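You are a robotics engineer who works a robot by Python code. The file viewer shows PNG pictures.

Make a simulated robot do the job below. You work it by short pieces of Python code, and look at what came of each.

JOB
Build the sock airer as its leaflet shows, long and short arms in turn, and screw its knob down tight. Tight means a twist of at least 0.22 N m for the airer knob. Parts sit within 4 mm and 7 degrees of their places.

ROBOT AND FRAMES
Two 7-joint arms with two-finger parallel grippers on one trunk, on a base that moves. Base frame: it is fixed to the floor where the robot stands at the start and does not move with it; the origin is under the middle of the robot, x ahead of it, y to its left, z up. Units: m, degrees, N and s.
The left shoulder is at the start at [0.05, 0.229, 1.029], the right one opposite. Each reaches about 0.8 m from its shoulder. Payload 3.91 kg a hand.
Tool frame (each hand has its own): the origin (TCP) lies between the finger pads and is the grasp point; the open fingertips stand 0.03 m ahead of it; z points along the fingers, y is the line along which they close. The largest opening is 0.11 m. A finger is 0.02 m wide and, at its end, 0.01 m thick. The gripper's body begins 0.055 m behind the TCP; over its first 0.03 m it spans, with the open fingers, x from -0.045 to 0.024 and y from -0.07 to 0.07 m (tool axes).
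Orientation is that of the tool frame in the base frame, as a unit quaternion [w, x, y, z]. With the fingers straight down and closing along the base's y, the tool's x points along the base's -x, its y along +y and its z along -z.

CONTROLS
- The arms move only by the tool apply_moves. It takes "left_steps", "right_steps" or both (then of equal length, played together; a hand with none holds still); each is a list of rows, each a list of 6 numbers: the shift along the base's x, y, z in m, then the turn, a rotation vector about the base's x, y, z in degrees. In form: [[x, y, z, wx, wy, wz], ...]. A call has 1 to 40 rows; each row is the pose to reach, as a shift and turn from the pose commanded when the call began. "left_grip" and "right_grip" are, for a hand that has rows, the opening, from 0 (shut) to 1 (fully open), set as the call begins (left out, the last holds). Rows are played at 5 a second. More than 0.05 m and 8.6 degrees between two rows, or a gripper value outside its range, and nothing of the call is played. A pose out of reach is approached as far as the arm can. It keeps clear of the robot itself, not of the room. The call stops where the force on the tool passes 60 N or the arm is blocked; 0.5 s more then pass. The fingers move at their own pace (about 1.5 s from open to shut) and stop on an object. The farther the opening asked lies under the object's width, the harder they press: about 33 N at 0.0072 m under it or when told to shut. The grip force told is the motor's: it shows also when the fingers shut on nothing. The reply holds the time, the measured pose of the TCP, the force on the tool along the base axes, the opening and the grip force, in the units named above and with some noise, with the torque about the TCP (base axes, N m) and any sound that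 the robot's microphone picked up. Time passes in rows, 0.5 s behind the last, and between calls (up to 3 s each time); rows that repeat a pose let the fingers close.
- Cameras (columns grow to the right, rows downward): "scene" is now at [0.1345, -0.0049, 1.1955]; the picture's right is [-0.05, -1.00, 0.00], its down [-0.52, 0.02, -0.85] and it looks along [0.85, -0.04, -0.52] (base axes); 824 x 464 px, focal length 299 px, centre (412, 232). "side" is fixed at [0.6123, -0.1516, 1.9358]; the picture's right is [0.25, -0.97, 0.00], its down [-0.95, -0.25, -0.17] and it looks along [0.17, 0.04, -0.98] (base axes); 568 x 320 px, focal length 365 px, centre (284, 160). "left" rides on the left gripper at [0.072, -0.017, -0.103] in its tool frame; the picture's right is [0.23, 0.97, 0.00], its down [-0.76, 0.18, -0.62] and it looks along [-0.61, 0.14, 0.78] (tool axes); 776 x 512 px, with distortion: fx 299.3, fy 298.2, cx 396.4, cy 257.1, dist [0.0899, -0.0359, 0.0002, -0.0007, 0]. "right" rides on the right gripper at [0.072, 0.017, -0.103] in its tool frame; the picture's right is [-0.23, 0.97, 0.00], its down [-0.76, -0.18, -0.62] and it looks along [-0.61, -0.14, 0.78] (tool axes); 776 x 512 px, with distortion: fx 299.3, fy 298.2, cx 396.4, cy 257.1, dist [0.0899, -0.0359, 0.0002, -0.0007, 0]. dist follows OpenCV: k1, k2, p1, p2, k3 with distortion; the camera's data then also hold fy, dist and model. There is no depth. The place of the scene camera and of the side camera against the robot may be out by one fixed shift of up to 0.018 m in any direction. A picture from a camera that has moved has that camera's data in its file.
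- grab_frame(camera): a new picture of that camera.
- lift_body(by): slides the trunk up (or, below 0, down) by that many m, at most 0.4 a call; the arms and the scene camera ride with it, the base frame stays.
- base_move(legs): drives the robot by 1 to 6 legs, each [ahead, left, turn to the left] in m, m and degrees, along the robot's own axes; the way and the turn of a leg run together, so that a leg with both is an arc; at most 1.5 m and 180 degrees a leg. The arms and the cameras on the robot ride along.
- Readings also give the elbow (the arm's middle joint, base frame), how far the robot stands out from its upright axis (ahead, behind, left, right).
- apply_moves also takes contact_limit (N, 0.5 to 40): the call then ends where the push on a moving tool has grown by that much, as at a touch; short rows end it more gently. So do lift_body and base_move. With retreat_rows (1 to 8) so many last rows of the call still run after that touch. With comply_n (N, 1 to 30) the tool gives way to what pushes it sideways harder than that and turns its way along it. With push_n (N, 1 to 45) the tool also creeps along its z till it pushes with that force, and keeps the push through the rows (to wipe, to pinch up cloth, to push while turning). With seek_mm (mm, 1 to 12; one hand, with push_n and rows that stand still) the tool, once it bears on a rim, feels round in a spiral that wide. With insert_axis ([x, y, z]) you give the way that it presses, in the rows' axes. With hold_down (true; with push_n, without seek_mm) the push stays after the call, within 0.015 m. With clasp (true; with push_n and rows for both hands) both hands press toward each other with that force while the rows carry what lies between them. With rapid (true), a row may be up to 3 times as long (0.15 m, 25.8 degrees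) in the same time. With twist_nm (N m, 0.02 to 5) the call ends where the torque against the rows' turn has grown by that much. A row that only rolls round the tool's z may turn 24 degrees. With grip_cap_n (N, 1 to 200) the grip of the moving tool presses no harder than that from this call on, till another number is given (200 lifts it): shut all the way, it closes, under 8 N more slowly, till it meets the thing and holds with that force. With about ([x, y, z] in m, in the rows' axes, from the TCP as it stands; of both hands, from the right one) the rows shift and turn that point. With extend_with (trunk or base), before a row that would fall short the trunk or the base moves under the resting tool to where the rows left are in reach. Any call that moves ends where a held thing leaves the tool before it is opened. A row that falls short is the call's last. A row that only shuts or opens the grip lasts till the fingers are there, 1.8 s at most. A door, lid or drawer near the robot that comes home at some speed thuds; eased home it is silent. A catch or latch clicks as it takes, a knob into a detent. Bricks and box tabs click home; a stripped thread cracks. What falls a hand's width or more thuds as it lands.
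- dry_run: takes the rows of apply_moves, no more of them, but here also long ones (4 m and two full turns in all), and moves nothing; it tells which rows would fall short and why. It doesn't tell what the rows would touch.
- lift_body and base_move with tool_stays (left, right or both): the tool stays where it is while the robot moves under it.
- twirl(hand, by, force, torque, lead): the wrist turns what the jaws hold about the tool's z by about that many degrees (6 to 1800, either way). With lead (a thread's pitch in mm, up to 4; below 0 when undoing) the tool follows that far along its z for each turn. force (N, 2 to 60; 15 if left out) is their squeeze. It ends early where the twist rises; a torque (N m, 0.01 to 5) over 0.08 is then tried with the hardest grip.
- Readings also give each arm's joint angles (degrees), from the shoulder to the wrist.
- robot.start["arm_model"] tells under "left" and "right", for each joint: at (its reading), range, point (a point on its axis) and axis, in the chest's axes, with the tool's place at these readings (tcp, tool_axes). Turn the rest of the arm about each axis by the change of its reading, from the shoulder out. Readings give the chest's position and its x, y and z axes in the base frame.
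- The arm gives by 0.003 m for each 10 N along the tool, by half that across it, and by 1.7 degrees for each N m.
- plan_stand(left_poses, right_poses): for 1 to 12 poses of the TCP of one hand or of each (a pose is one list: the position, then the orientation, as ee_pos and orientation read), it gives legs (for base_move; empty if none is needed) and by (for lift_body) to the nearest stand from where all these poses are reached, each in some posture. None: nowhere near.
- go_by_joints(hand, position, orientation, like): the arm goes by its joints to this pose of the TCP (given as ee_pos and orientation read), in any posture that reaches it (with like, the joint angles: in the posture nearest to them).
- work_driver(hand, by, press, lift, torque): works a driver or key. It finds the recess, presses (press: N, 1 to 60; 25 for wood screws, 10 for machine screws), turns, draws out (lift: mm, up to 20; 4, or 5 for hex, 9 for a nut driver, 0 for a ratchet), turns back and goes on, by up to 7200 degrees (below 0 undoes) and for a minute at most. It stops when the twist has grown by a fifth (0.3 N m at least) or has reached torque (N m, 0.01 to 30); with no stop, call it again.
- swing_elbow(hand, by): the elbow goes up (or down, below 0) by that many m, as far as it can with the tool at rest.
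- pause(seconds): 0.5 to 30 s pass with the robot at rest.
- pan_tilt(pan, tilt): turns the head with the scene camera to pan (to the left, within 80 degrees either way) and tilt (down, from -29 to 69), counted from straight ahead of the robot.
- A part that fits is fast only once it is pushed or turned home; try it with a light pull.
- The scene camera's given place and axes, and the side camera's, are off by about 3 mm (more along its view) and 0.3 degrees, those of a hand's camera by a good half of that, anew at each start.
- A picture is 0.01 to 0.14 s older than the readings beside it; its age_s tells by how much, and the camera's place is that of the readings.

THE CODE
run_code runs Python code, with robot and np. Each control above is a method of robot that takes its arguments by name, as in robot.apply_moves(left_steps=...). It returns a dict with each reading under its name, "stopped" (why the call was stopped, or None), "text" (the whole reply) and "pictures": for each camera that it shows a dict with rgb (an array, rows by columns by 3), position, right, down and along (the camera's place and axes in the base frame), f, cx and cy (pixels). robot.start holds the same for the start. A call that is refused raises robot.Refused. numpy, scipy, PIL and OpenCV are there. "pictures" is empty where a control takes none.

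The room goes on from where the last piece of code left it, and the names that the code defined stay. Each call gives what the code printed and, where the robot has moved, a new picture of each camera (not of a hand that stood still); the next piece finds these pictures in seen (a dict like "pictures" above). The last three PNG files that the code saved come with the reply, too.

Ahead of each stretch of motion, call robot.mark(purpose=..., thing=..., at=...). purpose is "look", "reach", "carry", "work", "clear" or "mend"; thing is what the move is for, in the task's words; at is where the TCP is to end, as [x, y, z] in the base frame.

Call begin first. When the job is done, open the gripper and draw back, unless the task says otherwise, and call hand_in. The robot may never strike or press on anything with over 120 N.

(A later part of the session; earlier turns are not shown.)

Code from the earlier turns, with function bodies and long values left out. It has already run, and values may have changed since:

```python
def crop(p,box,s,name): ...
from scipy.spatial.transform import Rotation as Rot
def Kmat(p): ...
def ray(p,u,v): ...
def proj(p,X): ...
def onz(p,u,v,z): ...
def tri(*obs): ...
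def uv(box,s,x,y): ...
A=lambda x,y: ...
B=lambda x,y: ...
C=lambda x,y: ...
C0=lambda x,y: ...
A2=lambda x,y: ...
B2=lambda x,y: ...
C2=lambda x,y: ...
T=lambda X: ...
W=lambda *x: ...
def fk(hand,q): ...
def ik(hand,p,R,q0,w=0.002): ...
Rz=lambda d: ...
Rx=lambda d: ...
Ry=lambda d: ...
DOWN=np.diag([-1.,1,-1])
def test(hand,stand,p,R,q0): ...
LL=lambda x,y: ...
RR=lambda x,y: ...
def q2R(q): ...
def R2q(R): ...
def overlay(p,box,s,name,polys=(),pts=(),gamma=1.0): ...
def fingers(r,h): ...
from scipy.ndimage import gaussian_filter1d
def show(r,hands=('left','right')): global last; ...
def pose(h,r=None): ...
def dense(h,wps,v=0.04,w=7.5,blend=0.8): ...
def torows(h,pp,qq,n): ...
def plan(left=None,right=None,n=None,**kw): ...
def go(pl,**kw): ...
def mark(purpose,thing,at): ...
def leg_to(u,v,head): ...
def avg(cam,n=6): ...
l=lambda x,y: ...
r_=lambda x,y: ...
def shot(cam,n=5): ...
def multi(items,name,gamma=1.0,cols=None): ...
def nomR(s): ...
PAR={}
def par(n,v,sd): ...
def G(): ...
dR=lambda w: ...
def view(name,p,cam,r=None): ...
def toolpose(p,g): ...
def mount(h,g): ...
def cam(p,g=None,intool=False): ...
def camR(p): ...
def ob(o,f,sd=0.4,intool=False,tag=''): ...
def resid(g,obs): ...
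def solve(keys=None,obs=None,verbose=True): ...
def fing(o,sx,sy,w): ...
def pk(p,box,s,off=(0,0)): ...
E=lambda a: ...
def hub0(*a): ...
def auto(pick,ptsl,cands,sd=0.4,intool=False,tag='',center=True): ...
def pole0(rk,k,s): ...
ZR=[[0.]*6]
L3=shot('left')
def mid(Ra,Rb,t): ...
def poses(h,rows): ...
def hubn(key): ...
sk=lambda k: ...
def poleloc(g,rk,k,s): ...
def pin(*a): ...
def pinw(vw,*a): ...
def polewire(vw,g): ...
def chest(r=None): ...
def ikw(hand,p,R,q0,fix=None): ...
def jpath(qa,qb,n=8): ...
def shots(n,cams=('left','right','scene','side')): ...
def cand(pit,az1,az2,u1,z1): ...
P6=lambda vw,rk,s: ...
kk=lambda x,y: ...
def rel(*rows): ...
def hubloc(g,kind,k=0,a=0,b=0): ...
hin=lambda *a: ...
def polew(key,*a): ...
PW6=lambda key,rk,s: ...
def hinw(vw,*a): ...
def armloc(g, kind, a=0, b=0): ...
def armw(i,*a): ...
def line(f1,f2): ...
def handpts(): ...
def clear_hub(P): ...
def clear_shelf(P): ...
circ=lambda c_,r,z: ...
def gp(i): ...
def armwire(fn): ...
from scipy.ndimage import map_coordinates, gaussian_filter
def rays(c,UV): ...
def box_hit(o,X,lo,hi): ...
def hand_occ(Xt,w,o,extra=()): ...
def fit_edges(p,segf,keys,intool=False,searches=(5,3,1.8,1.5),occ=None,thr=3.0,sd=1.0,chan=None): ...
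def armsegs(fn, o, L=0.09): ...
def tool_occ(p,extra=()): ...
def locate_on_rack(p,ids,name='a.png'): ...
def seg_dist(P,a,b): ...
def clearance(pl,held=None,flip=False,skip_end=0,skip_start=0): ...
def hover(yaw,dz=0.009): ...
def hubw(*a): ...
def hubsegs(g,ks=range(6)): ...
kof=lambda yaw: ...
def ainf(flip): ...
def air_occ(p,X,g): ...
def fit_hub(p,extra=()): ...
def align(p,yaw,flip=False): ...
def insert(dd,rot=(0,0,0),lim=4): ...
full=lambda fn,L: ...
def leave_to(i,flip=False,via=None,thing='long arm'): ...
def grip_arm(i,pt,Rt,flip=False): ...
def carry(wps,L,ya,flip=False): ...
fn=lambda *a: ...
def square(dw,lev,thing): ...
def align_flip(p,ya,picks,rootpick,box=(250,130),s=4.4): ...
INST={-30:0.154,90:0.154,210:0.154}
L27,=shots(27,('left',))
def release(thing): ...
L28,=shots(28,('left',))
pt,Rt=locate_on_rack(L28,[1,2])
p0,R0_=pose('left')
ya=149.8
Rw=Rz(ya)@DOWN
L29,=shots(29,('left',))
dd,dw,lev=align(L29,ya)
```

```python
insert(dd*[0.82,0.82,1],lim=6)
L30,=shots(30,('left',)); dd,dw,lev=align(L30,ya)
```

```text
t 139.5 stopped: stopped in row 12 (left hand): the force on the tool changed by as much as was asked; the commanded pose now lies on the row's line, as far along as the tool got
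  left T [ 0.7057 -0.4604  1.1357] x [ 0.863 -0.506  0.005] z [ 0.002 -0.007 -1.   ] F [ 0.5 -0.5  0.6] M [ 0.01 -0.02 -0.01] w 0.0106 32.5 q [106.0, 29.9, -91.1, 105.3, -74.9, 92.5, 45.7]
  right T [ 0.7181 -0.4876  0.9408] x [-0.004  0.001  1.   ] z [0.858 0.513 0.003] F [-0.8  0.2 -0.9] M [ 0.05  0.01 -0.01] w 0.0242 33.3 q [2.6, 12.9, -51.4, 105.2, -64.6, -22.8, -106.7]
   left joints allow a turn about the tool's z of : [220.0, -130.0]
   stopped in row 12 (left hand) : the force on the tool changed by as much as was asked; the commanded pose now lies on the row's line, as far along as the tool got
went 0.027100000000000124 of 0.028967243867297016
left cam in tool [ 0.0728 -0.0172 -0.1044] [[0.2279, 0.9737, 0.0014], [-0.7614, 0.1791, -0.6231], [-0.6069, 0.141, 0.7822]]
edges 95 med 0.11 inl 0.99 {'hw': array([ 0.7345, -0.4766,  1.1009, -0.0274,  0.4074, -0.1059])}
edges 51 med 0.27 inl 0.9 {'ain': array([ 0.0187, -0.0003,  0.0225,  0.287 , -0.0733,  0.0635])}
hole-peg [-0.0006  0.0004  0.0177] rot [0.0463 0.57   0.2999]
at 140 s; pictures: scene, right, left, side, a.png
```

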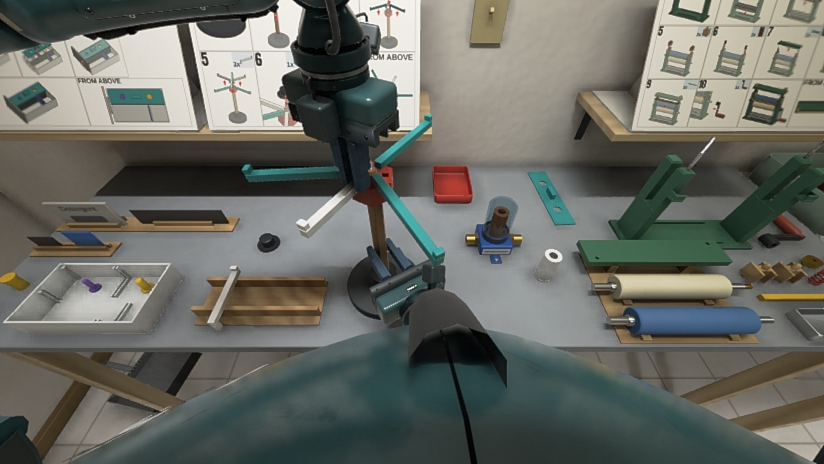

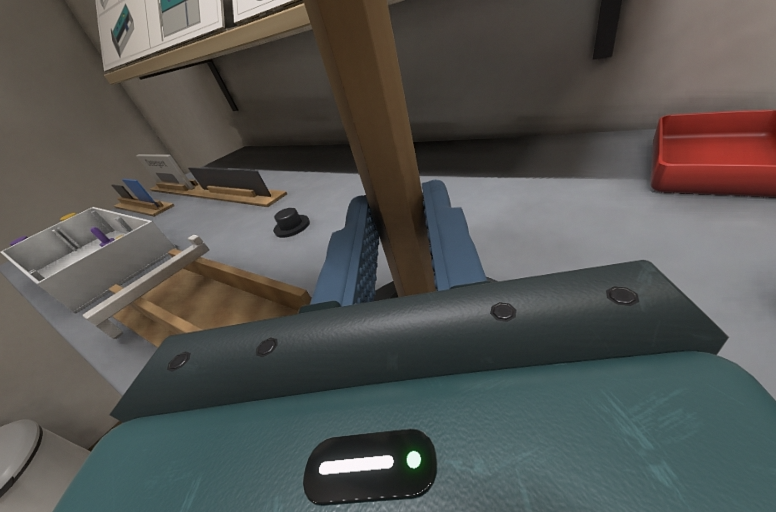

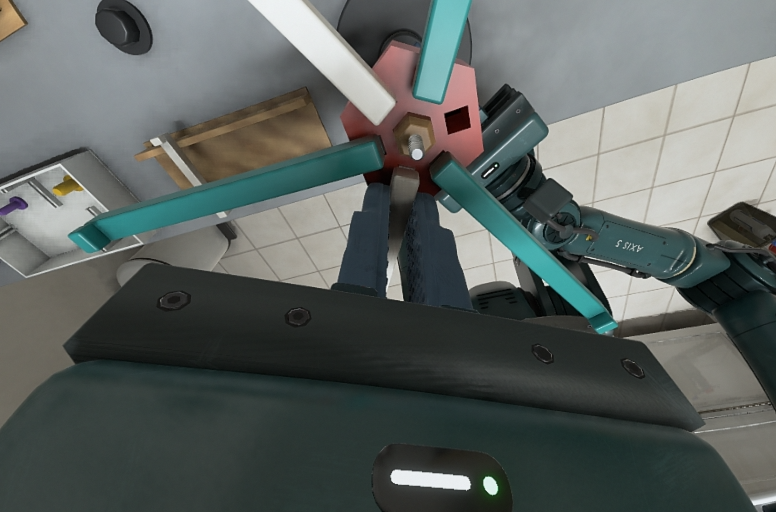

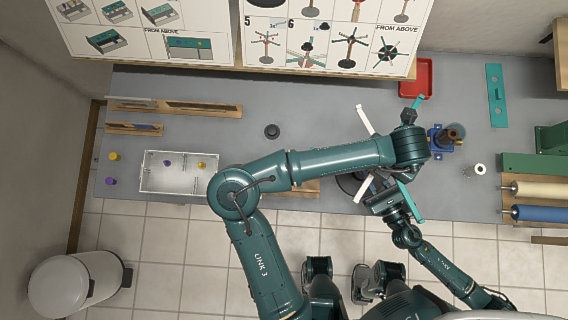

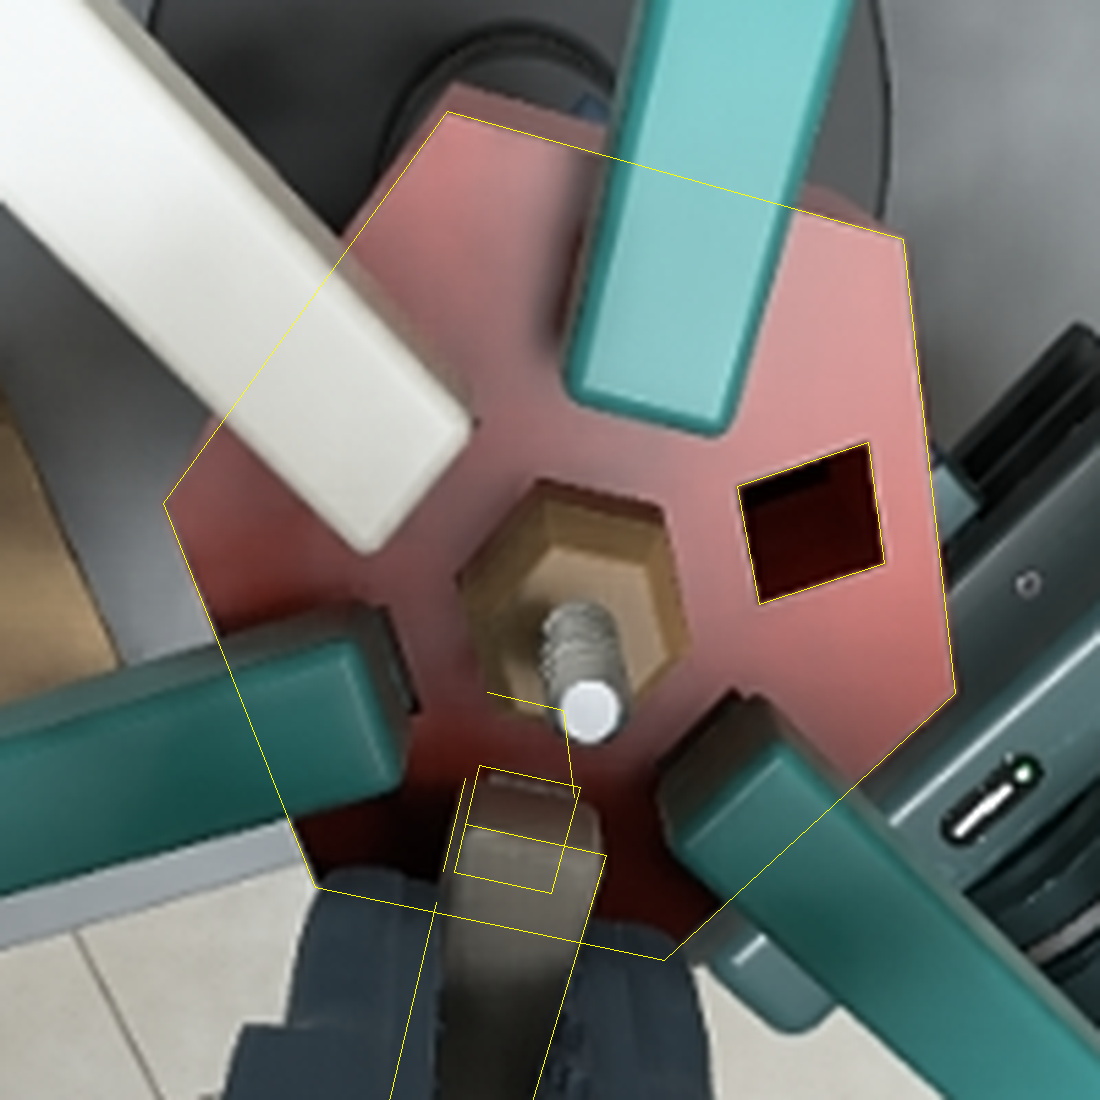

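```python
release('short arm'); INST[150]=0.114; CURYAW=150; HUB=np.array([0.7365,-0.4775,1.1013])
leave_to(1,True,via=[([0.68,-0.32,1.185],0.6),([0.655,-0.20,1.13],1.0)],thing='short arm')
def locate_on_rack(p,ids,name='a.png'):
    PAR['v_'+p['name']][2][:]=[.002,.002,.0007,.12,.12,.15]; o=cam(p)['position']
    sf=lambda g:sum([armsegs(lambda *a:armw(i,*a)(g),o) for i in ids],[])
    fit_edges(p,sf,['v_'+p['name']],occ=tool_occ(p),sd=0.6); g=G()
    overlay(cam(p),(200,70,700,340),2.8,name,[np.array(s) for s in sf(g)])
    pt,Rt=toolpose(p,g); print('tool',pt,np.degrees(Rot.from_matrix(Rt@DOWN).as_rotvec())); return pt,Rt
L31,S31=shots(31,('left','scene')); pt,Rt=locate_on_rack(L31,[1]); print(gp(1)-pt)
multi([(S31,(230,100,465,270),5.5)],'b.png',0.7)
```

```text
t 140.1 stopped: None
  left T [ 0.7057 -0.4605  1.1355] x [ 0.863 -0.506  0.005] z [ 0.002 -0.007 -1.   ] F [-0.9  0.6  0.4] M [0.03 0.01 0.01] w 0.0187 0.0 q [106.0, 29.9, -91.2, 105.4, -74.9, 92.5, 45.7]
  right T [ 0.7181 -0.4877  0.9408] x [-0.  0.  1.] z [ 0.859  0.512 -0.   ] F [-0.  -0.1  0.1] M [ 0.02  0.01 -0.02] w 0.0242 33.0 q [2.6, 12.9, -51.4, 105.2, -64.4, -22.9, -106.8]
   left_mean force : [0.19, 0.03, 0.36]
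   right_mean force : [-0.53, 0.21, -0.85]
   left joints allow a turn about the tool's z of : [220.0, -130.0]
rows 19 clear hub,pole,arms,right,shelf,chest [0.052 0.053 0.032 0.131 0.136 0.137] at [ 4  4  4  4  4 16]
every row is in reach
t 144.2 stopped: None
  left T [ 0.6534 -0.1841  0.9147] x [ 1. -0.  0.] z [ 0.     0.002 -1.   ] F [-0.3  0.6  0.8] M [-0.   -0.02  0.04] w 0.0187 0.2 q [86.6, 77.3, -111.1, 116.7, -102.4, 68.6, 42.3]
  right T [ 0.718  -0.4877  0.9408] x [-0.001 -0.     1.   ] z [0.861 0.509 0.001] F [ 0.1 -0.  -0.3] M [0.01 0.03 0.01] w 0.0242 33.2 q [2.7, 13.0, -51.4, 105.3, -64.3, -22.9, -106.9]
   left joints allow a turn about the tool's z of : [210.0, -130.0]
left cam in tool [ 0.0714 -0.0167 -0.1031] [[0.2264, 0.974, -0.0022], [-0.7635, 0.1761, -0.6214], [-0.6048, 0.1423, 0.7835]]
edges 40 med 0.19 inl 0.95 {'v_L31': array([ 0.    ,  0.0003, -0.0003, -0.0198,  0.0096,  0.0713])}
tool [ 0.653  -0.184   0.9145] [   0.0785    0.0659 -179.9505]
[-0.001  0.    -0.029]
at 144 s; pictures: scene, left, side, a.png, b.png
```

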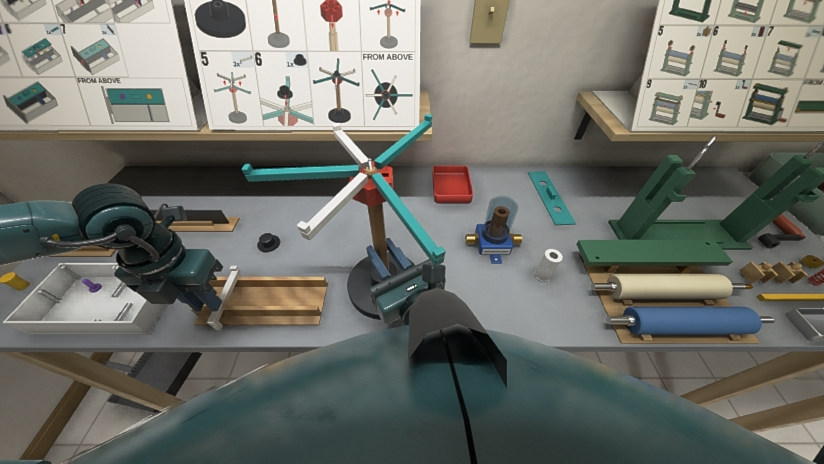

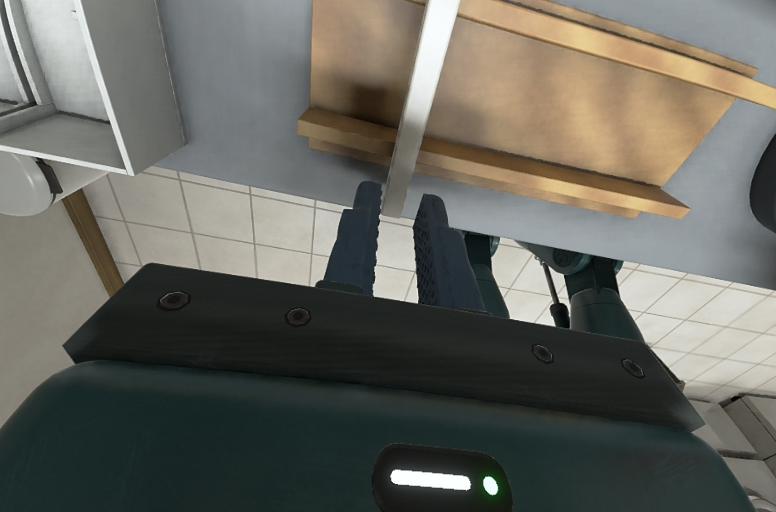

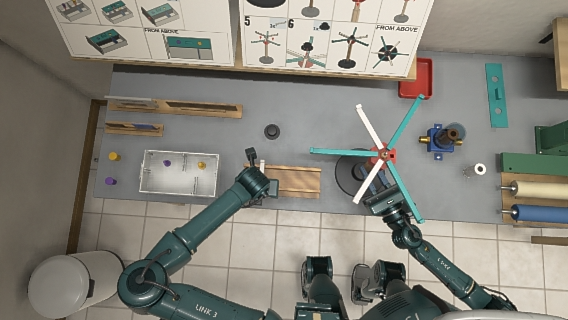

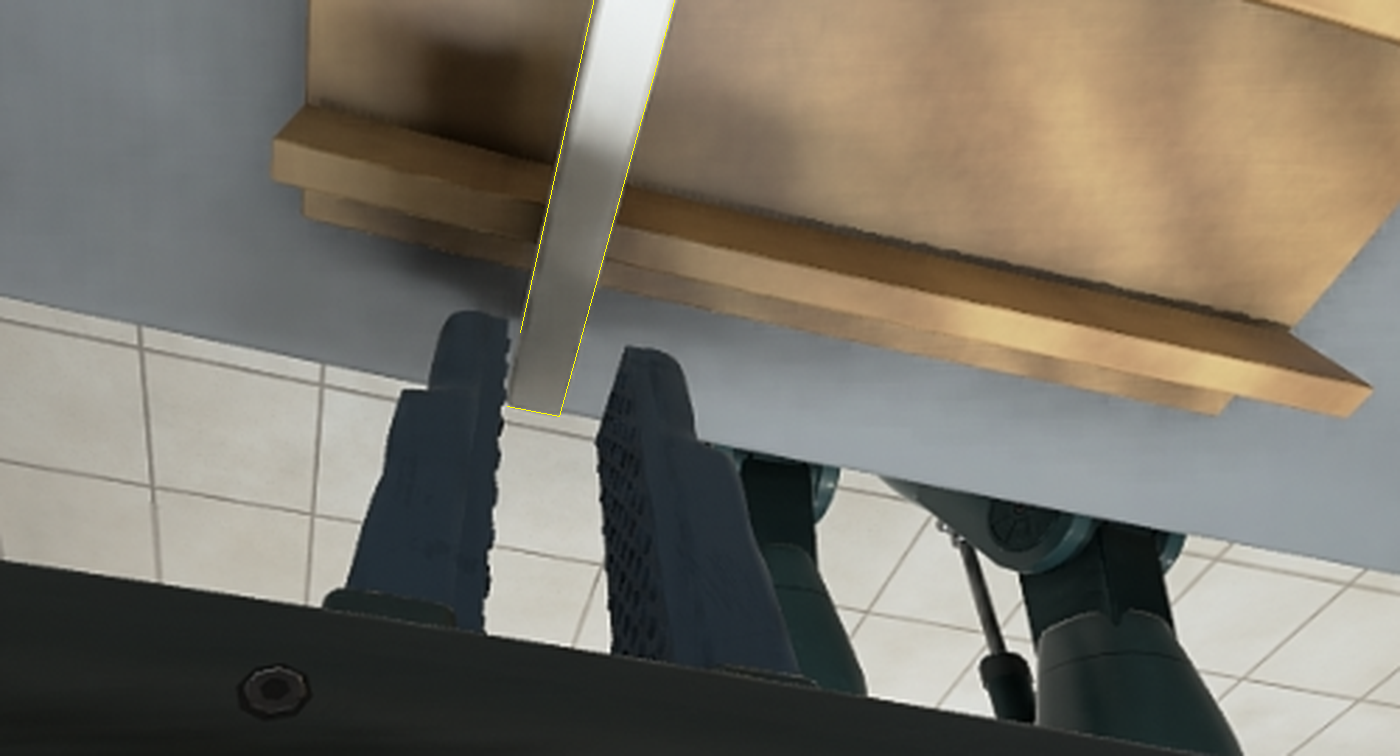

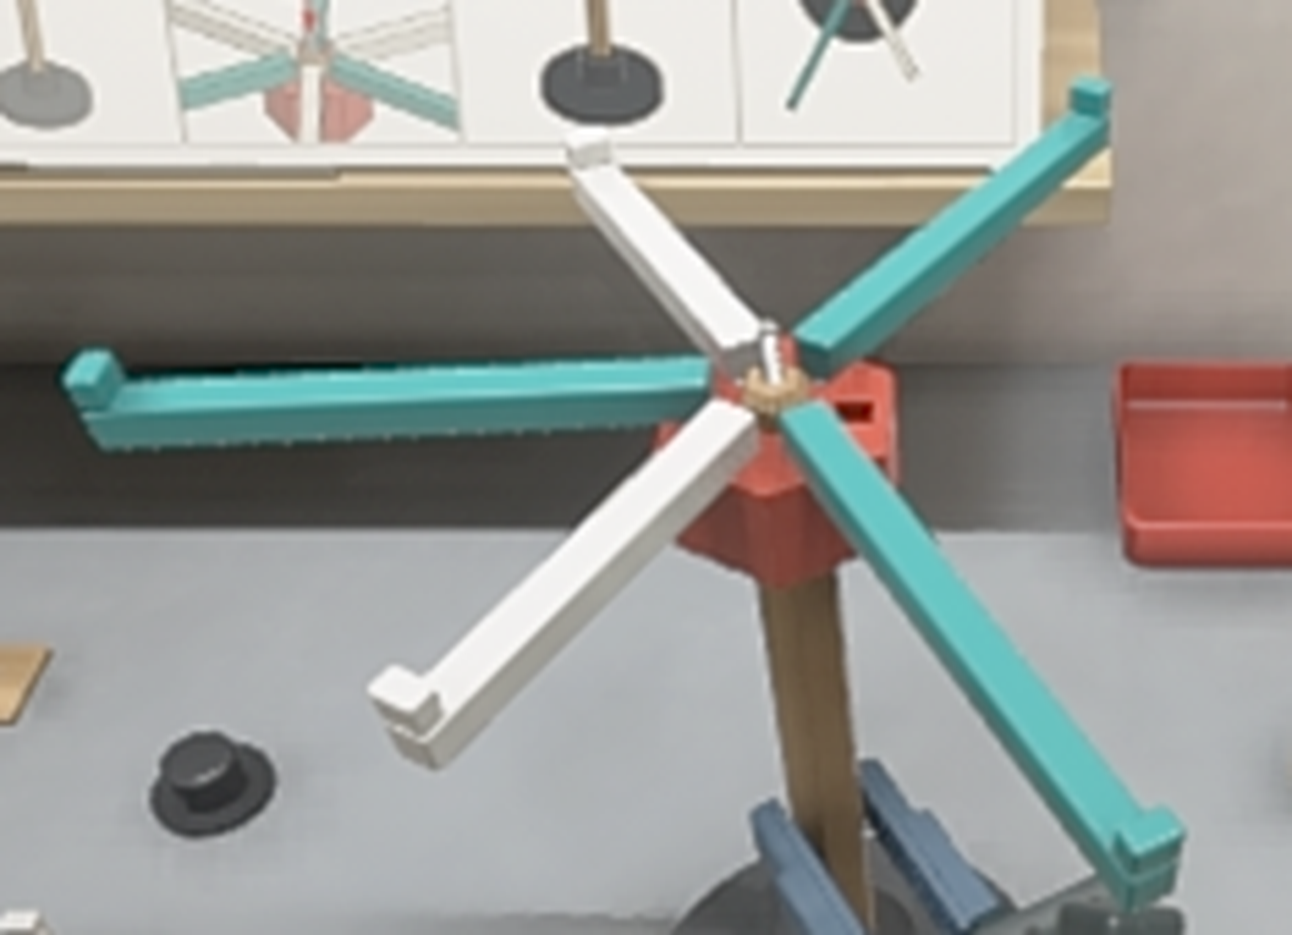

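```python
grip_arm(1,pt,Rt,True)
L32,=shots(32,('left',)); pt,Rt=L32['tool']; g=G()
AIN=Rt.T@(armw(1,'t',0,0)(g)-pt); AROT=np.degrees(Rot.from_matrix(Rt.T@(Rz(180)@DOWN).T).as_rotvec()); print('root in tool',AIN,AROT)
HUB=np.array([0.7358,-0.4775,1.1013])
p0,R0_=pose('left'); ya=269.9; Rw=Rz(ya-180)@DOWN
carry([(p0+[0,0,0.03],R0_,0.012),(p0+[0.002,0,0.09],R0_,0.03),([0.67,-0.205,1.195],Rz(160)@DOWN),(hover(ya,0.047)+[-0.001,0.004,0],Rw,0.035),(hover(ya,0.008),Rw,0.014)],0.114,ya,True)
L33,S33=shots(33,('left','scene'))
multi([(L33,(250,130,560,320),4.4)],'a.png',0.7); multi([(S33,(345,135,415,200),15)],'b.png',0.7)
```

```text
t 145.5 stopped: None
  left T [ 0.6532 -0.184   0.8844] x [ 1. -0.  0.] z [ 0.     0.002 -1.   ] F [ 0.6  0.3 -0.2] M [0.02 0.04 0.02] w 0.0187 0.2 q [82.7, 75.1, -112.4, 114.1, -104.9, 64.1, 43.2]
  right T [ 0.7181 -0.4876  0.9408] x [-0.003 -0.     1.   ] z [0.859 0.512 0.003] F [-0.1 -0.1 -0.8] M [ 0.01 -0.02  0.01] w 0.0242 32.7 q [2.7, 13.0, -51.4, 105.3, -64.2, -23.0, -107.0]
   left joints allow a turn about the tool's z of : [210.0, -130.0]
t 146.3 stopped: None
  left T [ 0.6531 -0.1839  0.8845] x [ 1. -0.  0.] z [ 0.     0.002 -1.   ] F [-1.   0.5  0.8] M [-0.02 -0.01  0.01] w 0.0109 33.3 q [82.7, 75.1, -112.4, 114.1, -105.0, 64.1, 43.2]
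  right T [ 0.718  -0.4877  0.9408] x [-0.004  0.001  1.   ] z [0.861 0.508 0.003] F [-0.1 -0.8  0.8] M [ 0.03 -0.01 -0.01] w 0.0242 33.0 q [2.6, 12.9, -51.4, 105.3, -64.3, -22.9, -106.9]
   left_mean force : [0.34, 0.09, 0.1]
   right_mean force : [-0.1, 0.06, 0.1]
   left joints allow a turn about the tool's z of : [210.0, -130.0]
left cam in tool [ 0.0707 -0.0167 -0.103 ] [[0.2282, 0.9736, -0.0007], [-0.7617, 0.178, -0.6231], [-0.6065, 0.1427, 0.7822]]
root in tool [-0.0188 -0.0002  0.0222] [-0.088   0.0098  0.0307]
rows 25 clear hub,pole,arms,right,shelf,chest [0.007 0.008 0.007 0.11  0.136 0.13 ] at [24 22 23 24 24 11]
every row is in reach
t 151.5 stopped: None
  left T [ 0.7349 -0.5119  1.1659] x [ 0.001 -1.    -0.005] z [-0.004  0.005 -1.   ] F [ 0.2  0.1 -0.2] M [ 0.03 -0.02 -0.01] w 0.0109 33.0 q [105.2, 18.5, -86.6, 90.9, -75.3, 98.2, -15.6]
  right T [ 0.7182 -0.4876  0.9408] x [-0.003 -0.     1.   ] z [0.859 0.512 0.003] F [-0.9  0.5 -0.4] M [0.01 0.02 0.02] w 0.0242 33.1 q [2.6, 12.9, -51.4, 105.3, -64.3, -22.9, -106.9]
   left joints allow a turn about the tool's z of : [150.0, -220.0]
left cam in tool [ 0.0716 -0.0157 -0.1025] [[0.2295, 0.9733, 0.0015], [-0.7598, 0.1801, -0.6248], [-0.6083, 0.1422, 0.7808]]
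at 152 s; pictures: scene, right, left, side, a.png, b.png
```

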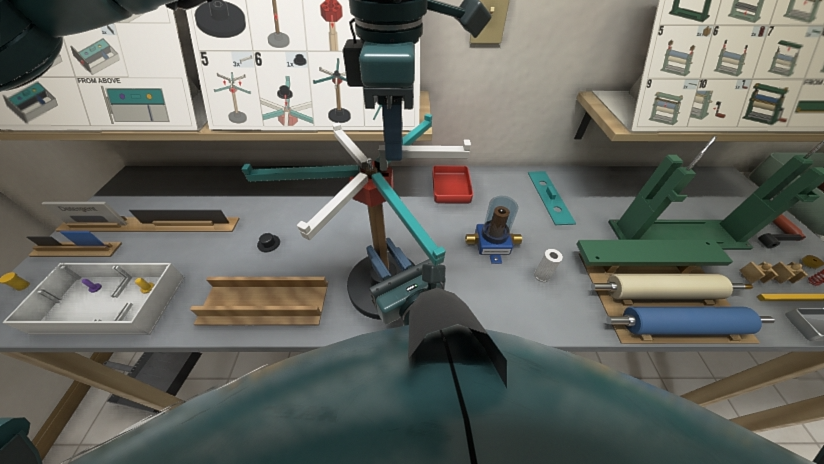

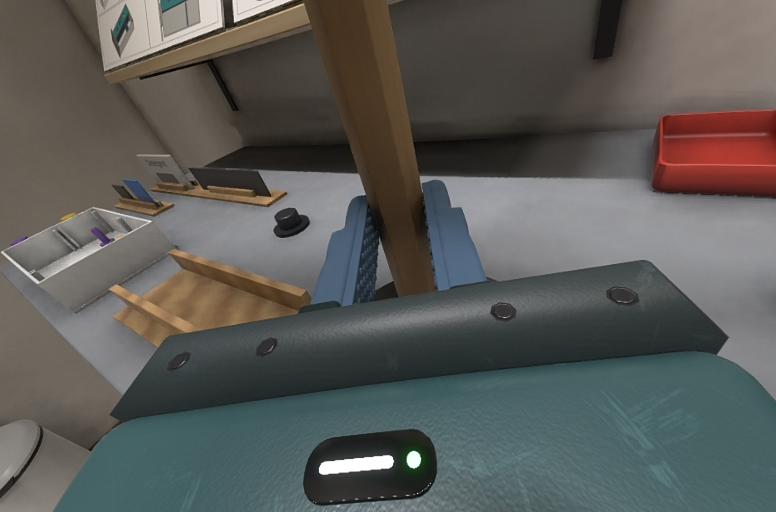

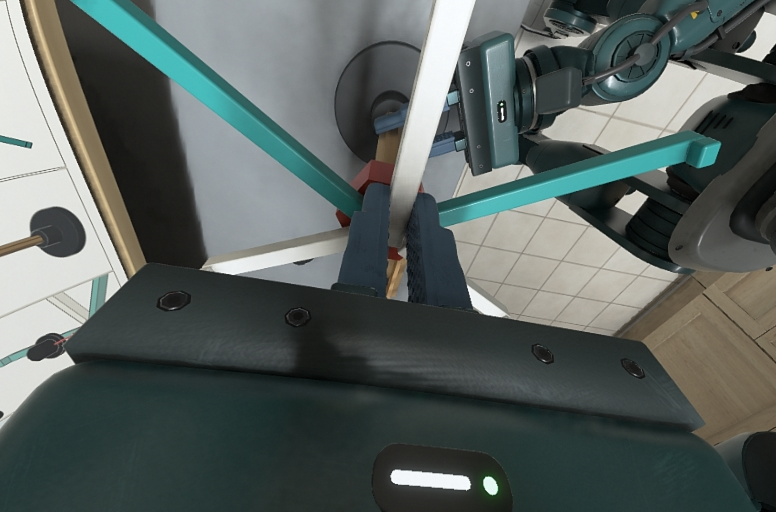

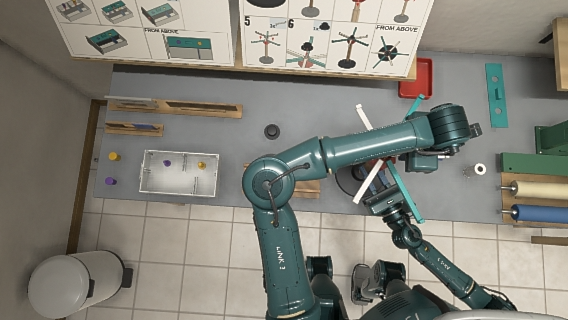

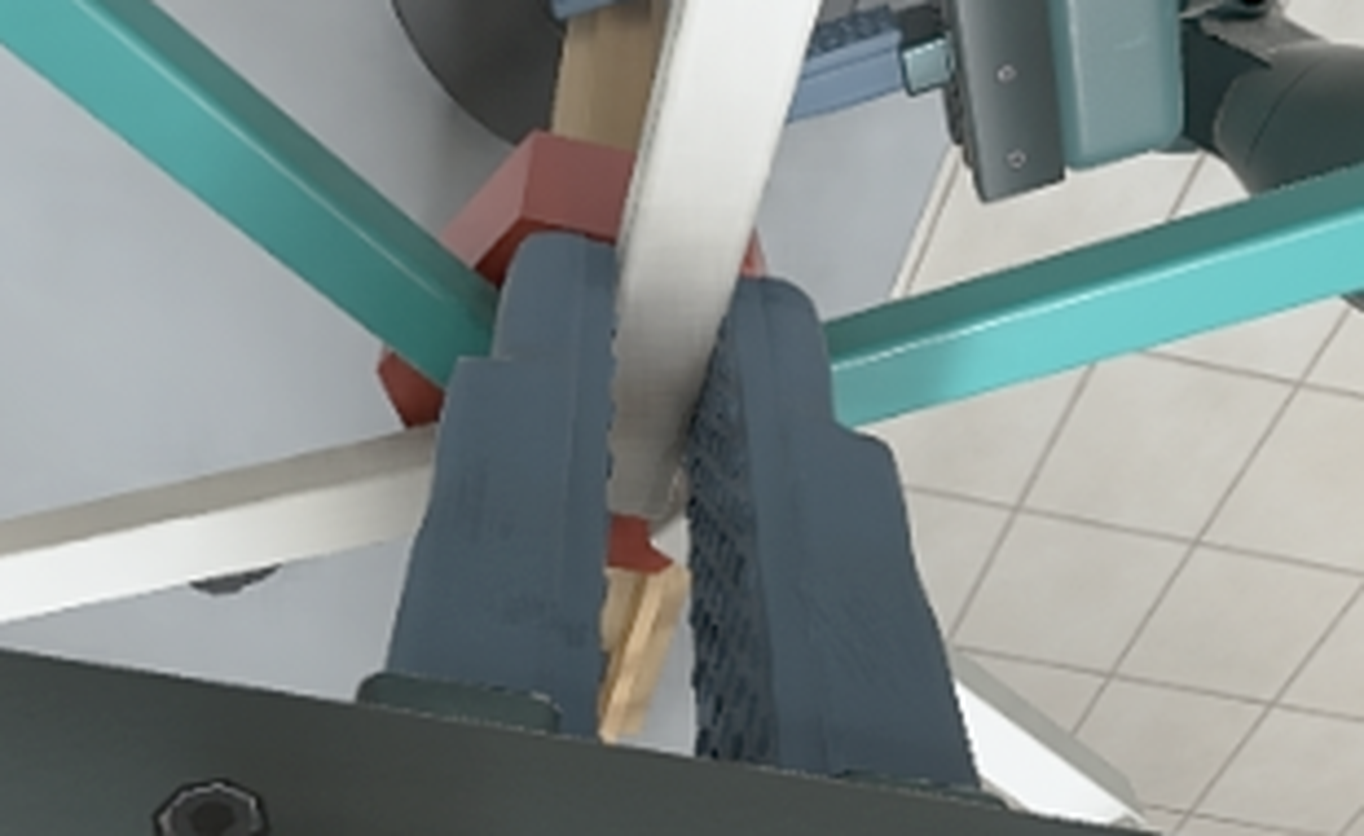

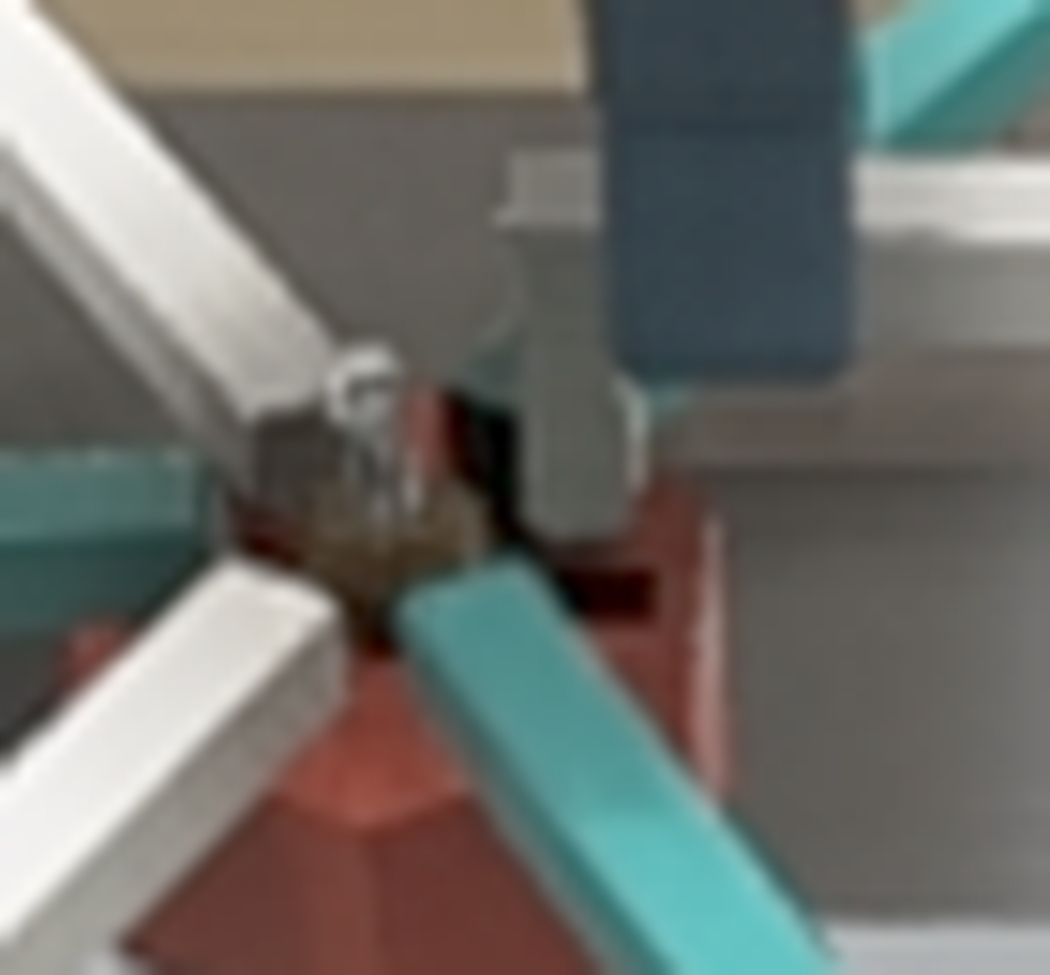

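```python
dd,dw,lev=align_flip(L33,ya,[('bot',(535,129)),('top',(522,216)),('top',(376,370)),('top',(660,573))],(637,516))
assert np.linalg.norm(dd[:2])<0.003
insert(dd*[0.75,0.75,1],lim=6)
L34,S34=shots(34,('left','scene'))
multi([(L34,(250,130,560,320),4.4)],'b.png',0.7); multi([(S34,(345,145,415,210),15)],'c.png',0.7)
```

```text
rms 0.58 []
hw [ 0.7344 -0.4776  1.1007 -0.0336  0.3259  0.1971] +- [0.0001 0.0004 0.0006 0.2256 0.2371 0.265 ]
ain [-0.0192 -0.      0.0219 -0.0019  0.01    0.0026] +- [0.0004 0.0002 0.0004 0.2    0.2    0.2   ]
hole-peg [ 0.0004 -0.0004 -0.0124] rot [-0.3848  0.1268  0.0404]
t 154.7 stopped: stopped in row 13 (left hand): the force on the tool changed by as much as was asked; the commanded pose now lies on the row's line, as far along as the tool got
  left T [ 0.7356 -0.5105  1.1345] x [ 0.001 -1.    -0.002] z [-0.001  0.002 -1.   ] F [ 0.4 -0.1  1.8] M [ 0.01  0.01 -0.01] w 0.0109 32.7 q [102.3, 19.2, -88.2, 93.1, -78.0, 95.3, -14.9]
  right T [ 0.7181 -0.4875  0.9408] x [-0.004  0.001  1.   ] z [0.86  0.51  0.003] F [1.  0.8 0.3] M [-0.03  0.02  0.02] w 0.0242 33.4 q [2.7, 12.9, -51.4, 105.3, -64.3, -22.9, -107.0]
   left joints allow a turn about the tool's z of : [150.0, -190.0]
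   stopped in row 13 (left hand) : the force on the tool changed by as much as was asked; the commanded pose now lies on the row's line, as far along as the tool got
went 0.03139999999999987 of 0.0328249223444699
left cam in tool [ 0.0732 -0.0166 -0.1027] [[0.2278, 0.9737, 0.0003], [-0.7602, 0.1781, -0.6248], [-0.6084, 0.1421, 0.7808]]
at 155 s; pictures: scene, right, left, side, a.png, b.png, c.png
```

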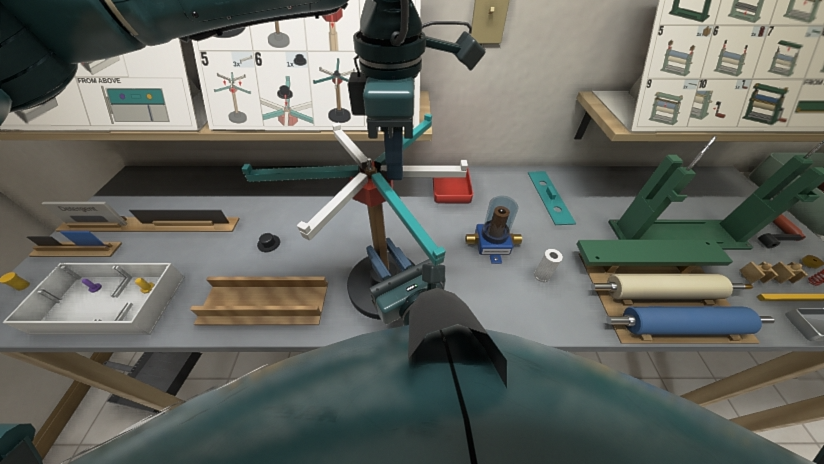

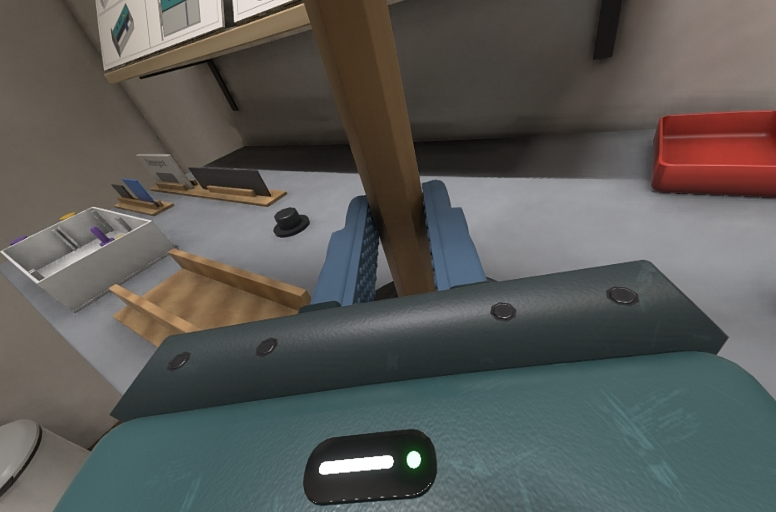

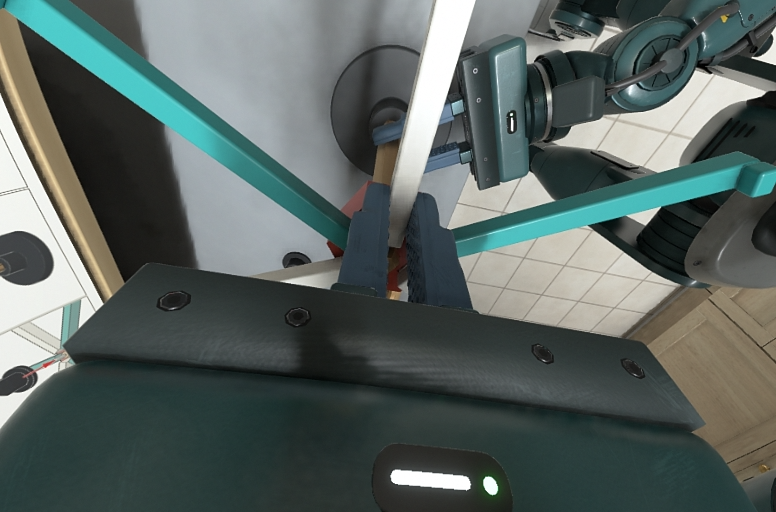

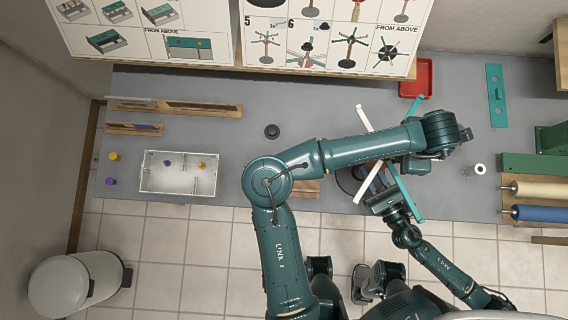

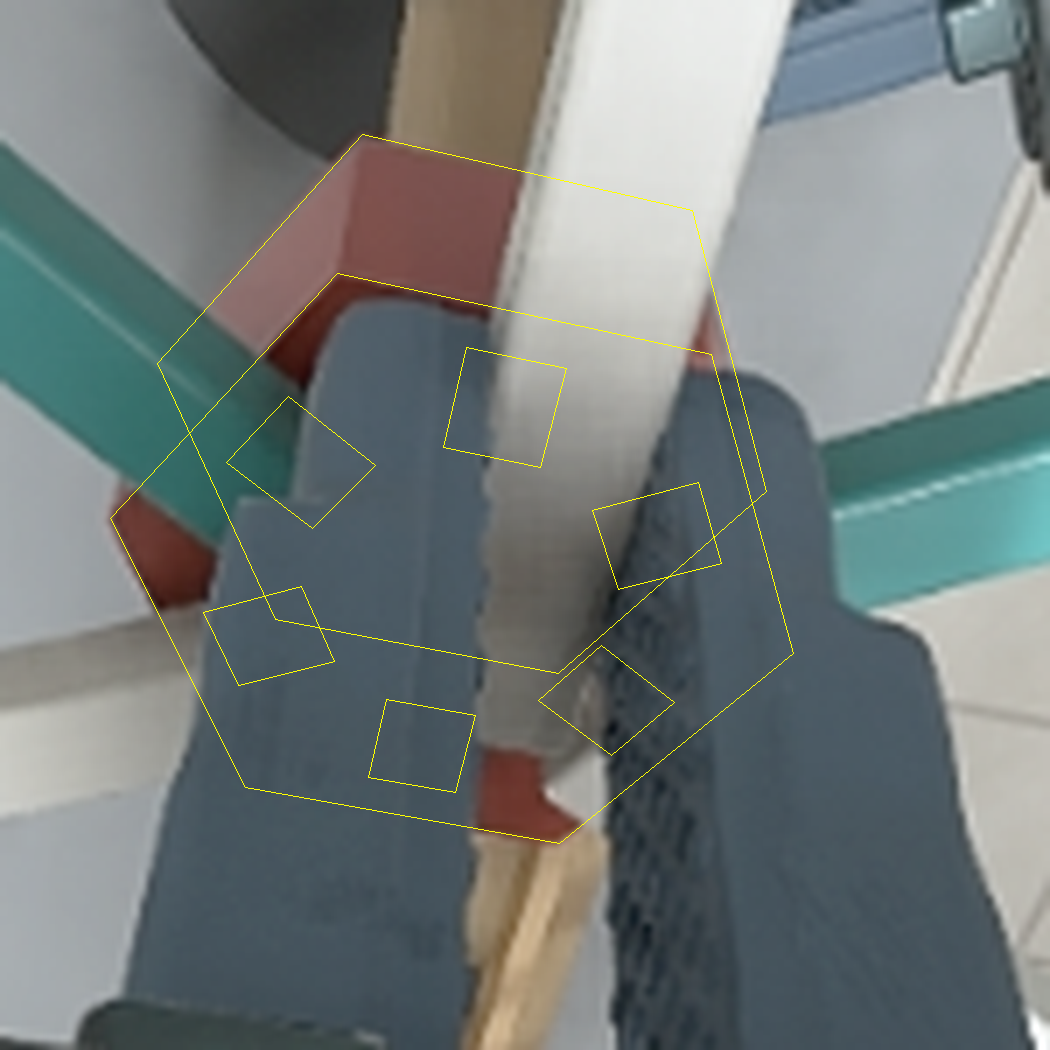

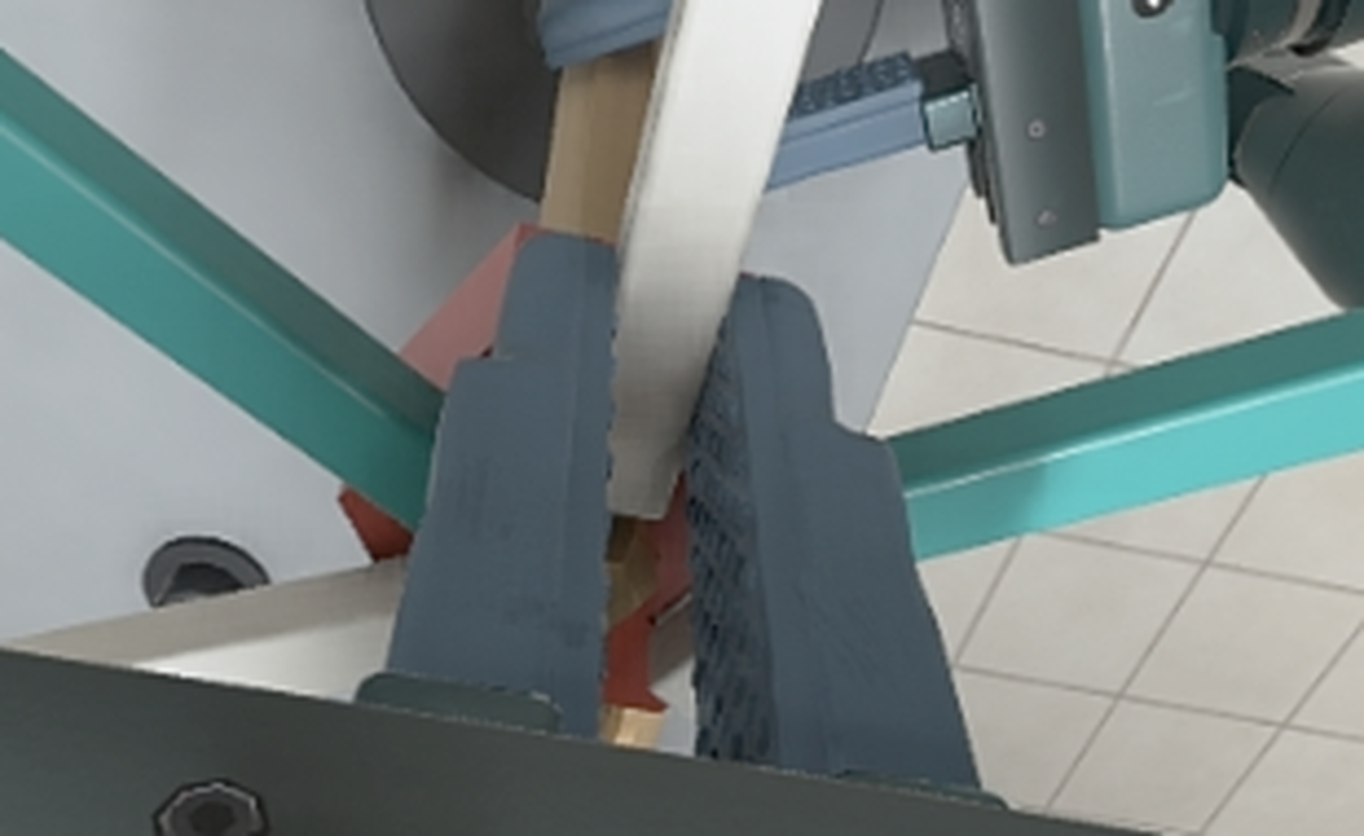

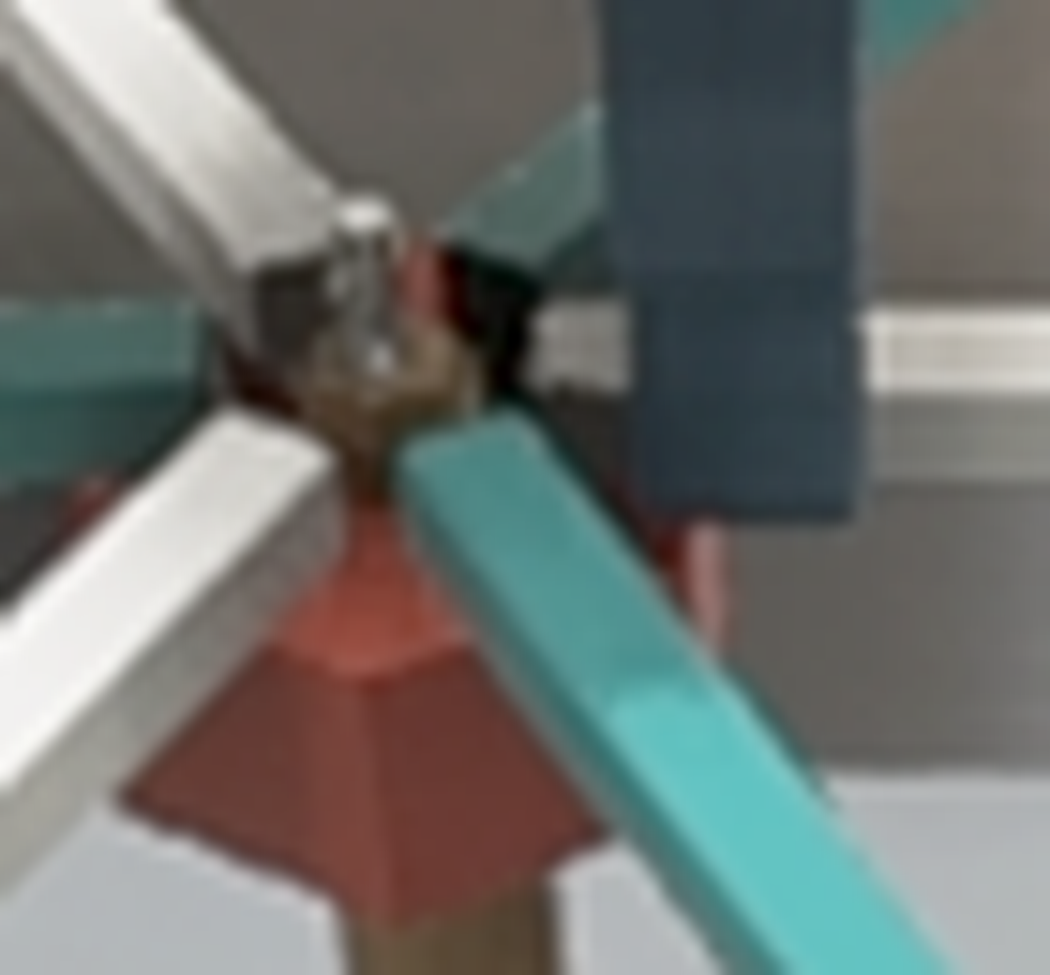

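```python
g=G(); c3=cam(L3); f=pk(L3,(60,80),6)
a=onz(c3,*f(985,578)[1:],0.8315); b=onz(c3,*f(1170,650)[1:],0.8315); Ln=np.linalg.norm(b-a); t=np.linspace(0,1,200)
x=proj(c3,a+(b-a)*t[:,None]); pr=map_coordinates(L3['rgb'].mean(2),[x[:,1],x[:,0]],order=3); pr-=gaussian_filter1d(pr,12)
ps=np.arange(0.7,2.0,0.01); print('pitch',ps[np.argmax([abs((pr*np.exp(2j*np.pi*t*Ln*1000/p_)).sum()) for p_ in ps])],Ln)
release('short arm'); INST[270]=0.114
p0,R0_=pose('left'); RK2=Rz(95.2)@DOWN; kk=np.array([0.846,-0.2018,0.858])
pl=plan(left=[(p0+[0,0,0.05],R0_,0.018),([0.79,-0.26,1.185],RK2),([0.825,-0.19,1.10],RK2),(kk+[-0.005,0,0.10],RK2),(kk+[0,0,0.04],RK2,0.02)])
cl=clearance(pl,skip_start=4); d=robot.dry_run(**pl); print(d['text']); assert cl>0.008 and 'every row' in d['text']
mark('reach','airer knob',kk); go(pl)
L35,S35,D35=shots(35,('left','scene','side'))
multi([(L35,(327,108,467,238),8)],'a.png',0.6); multi([(S35,(230,100,480,270),5.5)],'b.png',0.7); multi([(D35,(300,85,460,230),7)],'c.png',0.9)
```

```text
pitch 1.0100000000000002 0.012595172611141325
t 155.2 stopped: None
  left T [ 0.7369 -0.511   1.1341] x [ 0.001 -1.    -0.003] z [ 0.     0.003 -1.   ] F [ 1.1 -0.3  0.4] M [0.01 0.01 0.01] w 0.0188 0.0 q [102.2, 19.2, -88.3, 92.9, -78.1, 95.3, -15.1]
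  right T [ 0.7181 -0.4877  0.9408] x [-0.001 -0.     1.   ] z [0.861 0.509 0.001] F [ 0.  -0.3 -0.8] M [ 0.   -0.03  0.03] w 0.0242 33.0 q [2.6, 12.9, -51.4, 105.3, -64.3, -22.9, -106.9]
   left_mean force : [-0.12, -0.34, 0.22]
   right_mean force : [-0.22, 0.4, -0.4]
   left joints allow a turn about the tool's z of : [150.0, -190.0]
rows 22 clear hub,pole,arms,right,shelf,chest [0.051 0.026 0.033 0.133 0.024 0.192] at [ 4  4  4  4 21  4]
every row is in reach
t 160.0 stopped: None
  left T [ 0.8441 -0.2009  0.8964] x [ 0.091 -0.996  0.006] z [-0.    -0.006 -1.   ] F [-0.5 -0.2 -0.3] M [0.01 0.03 0.  ] w 0.0188 0.0 q [77.0, 45.2, -95.3, 67.4, -92.8, 73.0, -61.5]
  right T [ 0.718  -0.4877  0.9408] x [-0.004 -0.001  1.   ] z [0.861 0.509 0.004] F [0.2 0.4 0.3] M [ 0.02  0.02 -0.01] w 0.0242 32.6 q [2.7, 13.0, -51.5, 105.3, -64.1, -23.0, -107.1]
   left joints allow a turn about the tool's z of : [110.0, -230.0]
left cam in tool [ 0.0734 -0.0163 -0.1028] [[0.228, 0.9737, 0.0011], [-0.7605, 0.1788, -0.6242], [-0.608, 0.1415, 0.7813]]
at 160 s; pictures: scene, right, left, side, a.png, b.png, c.png
```

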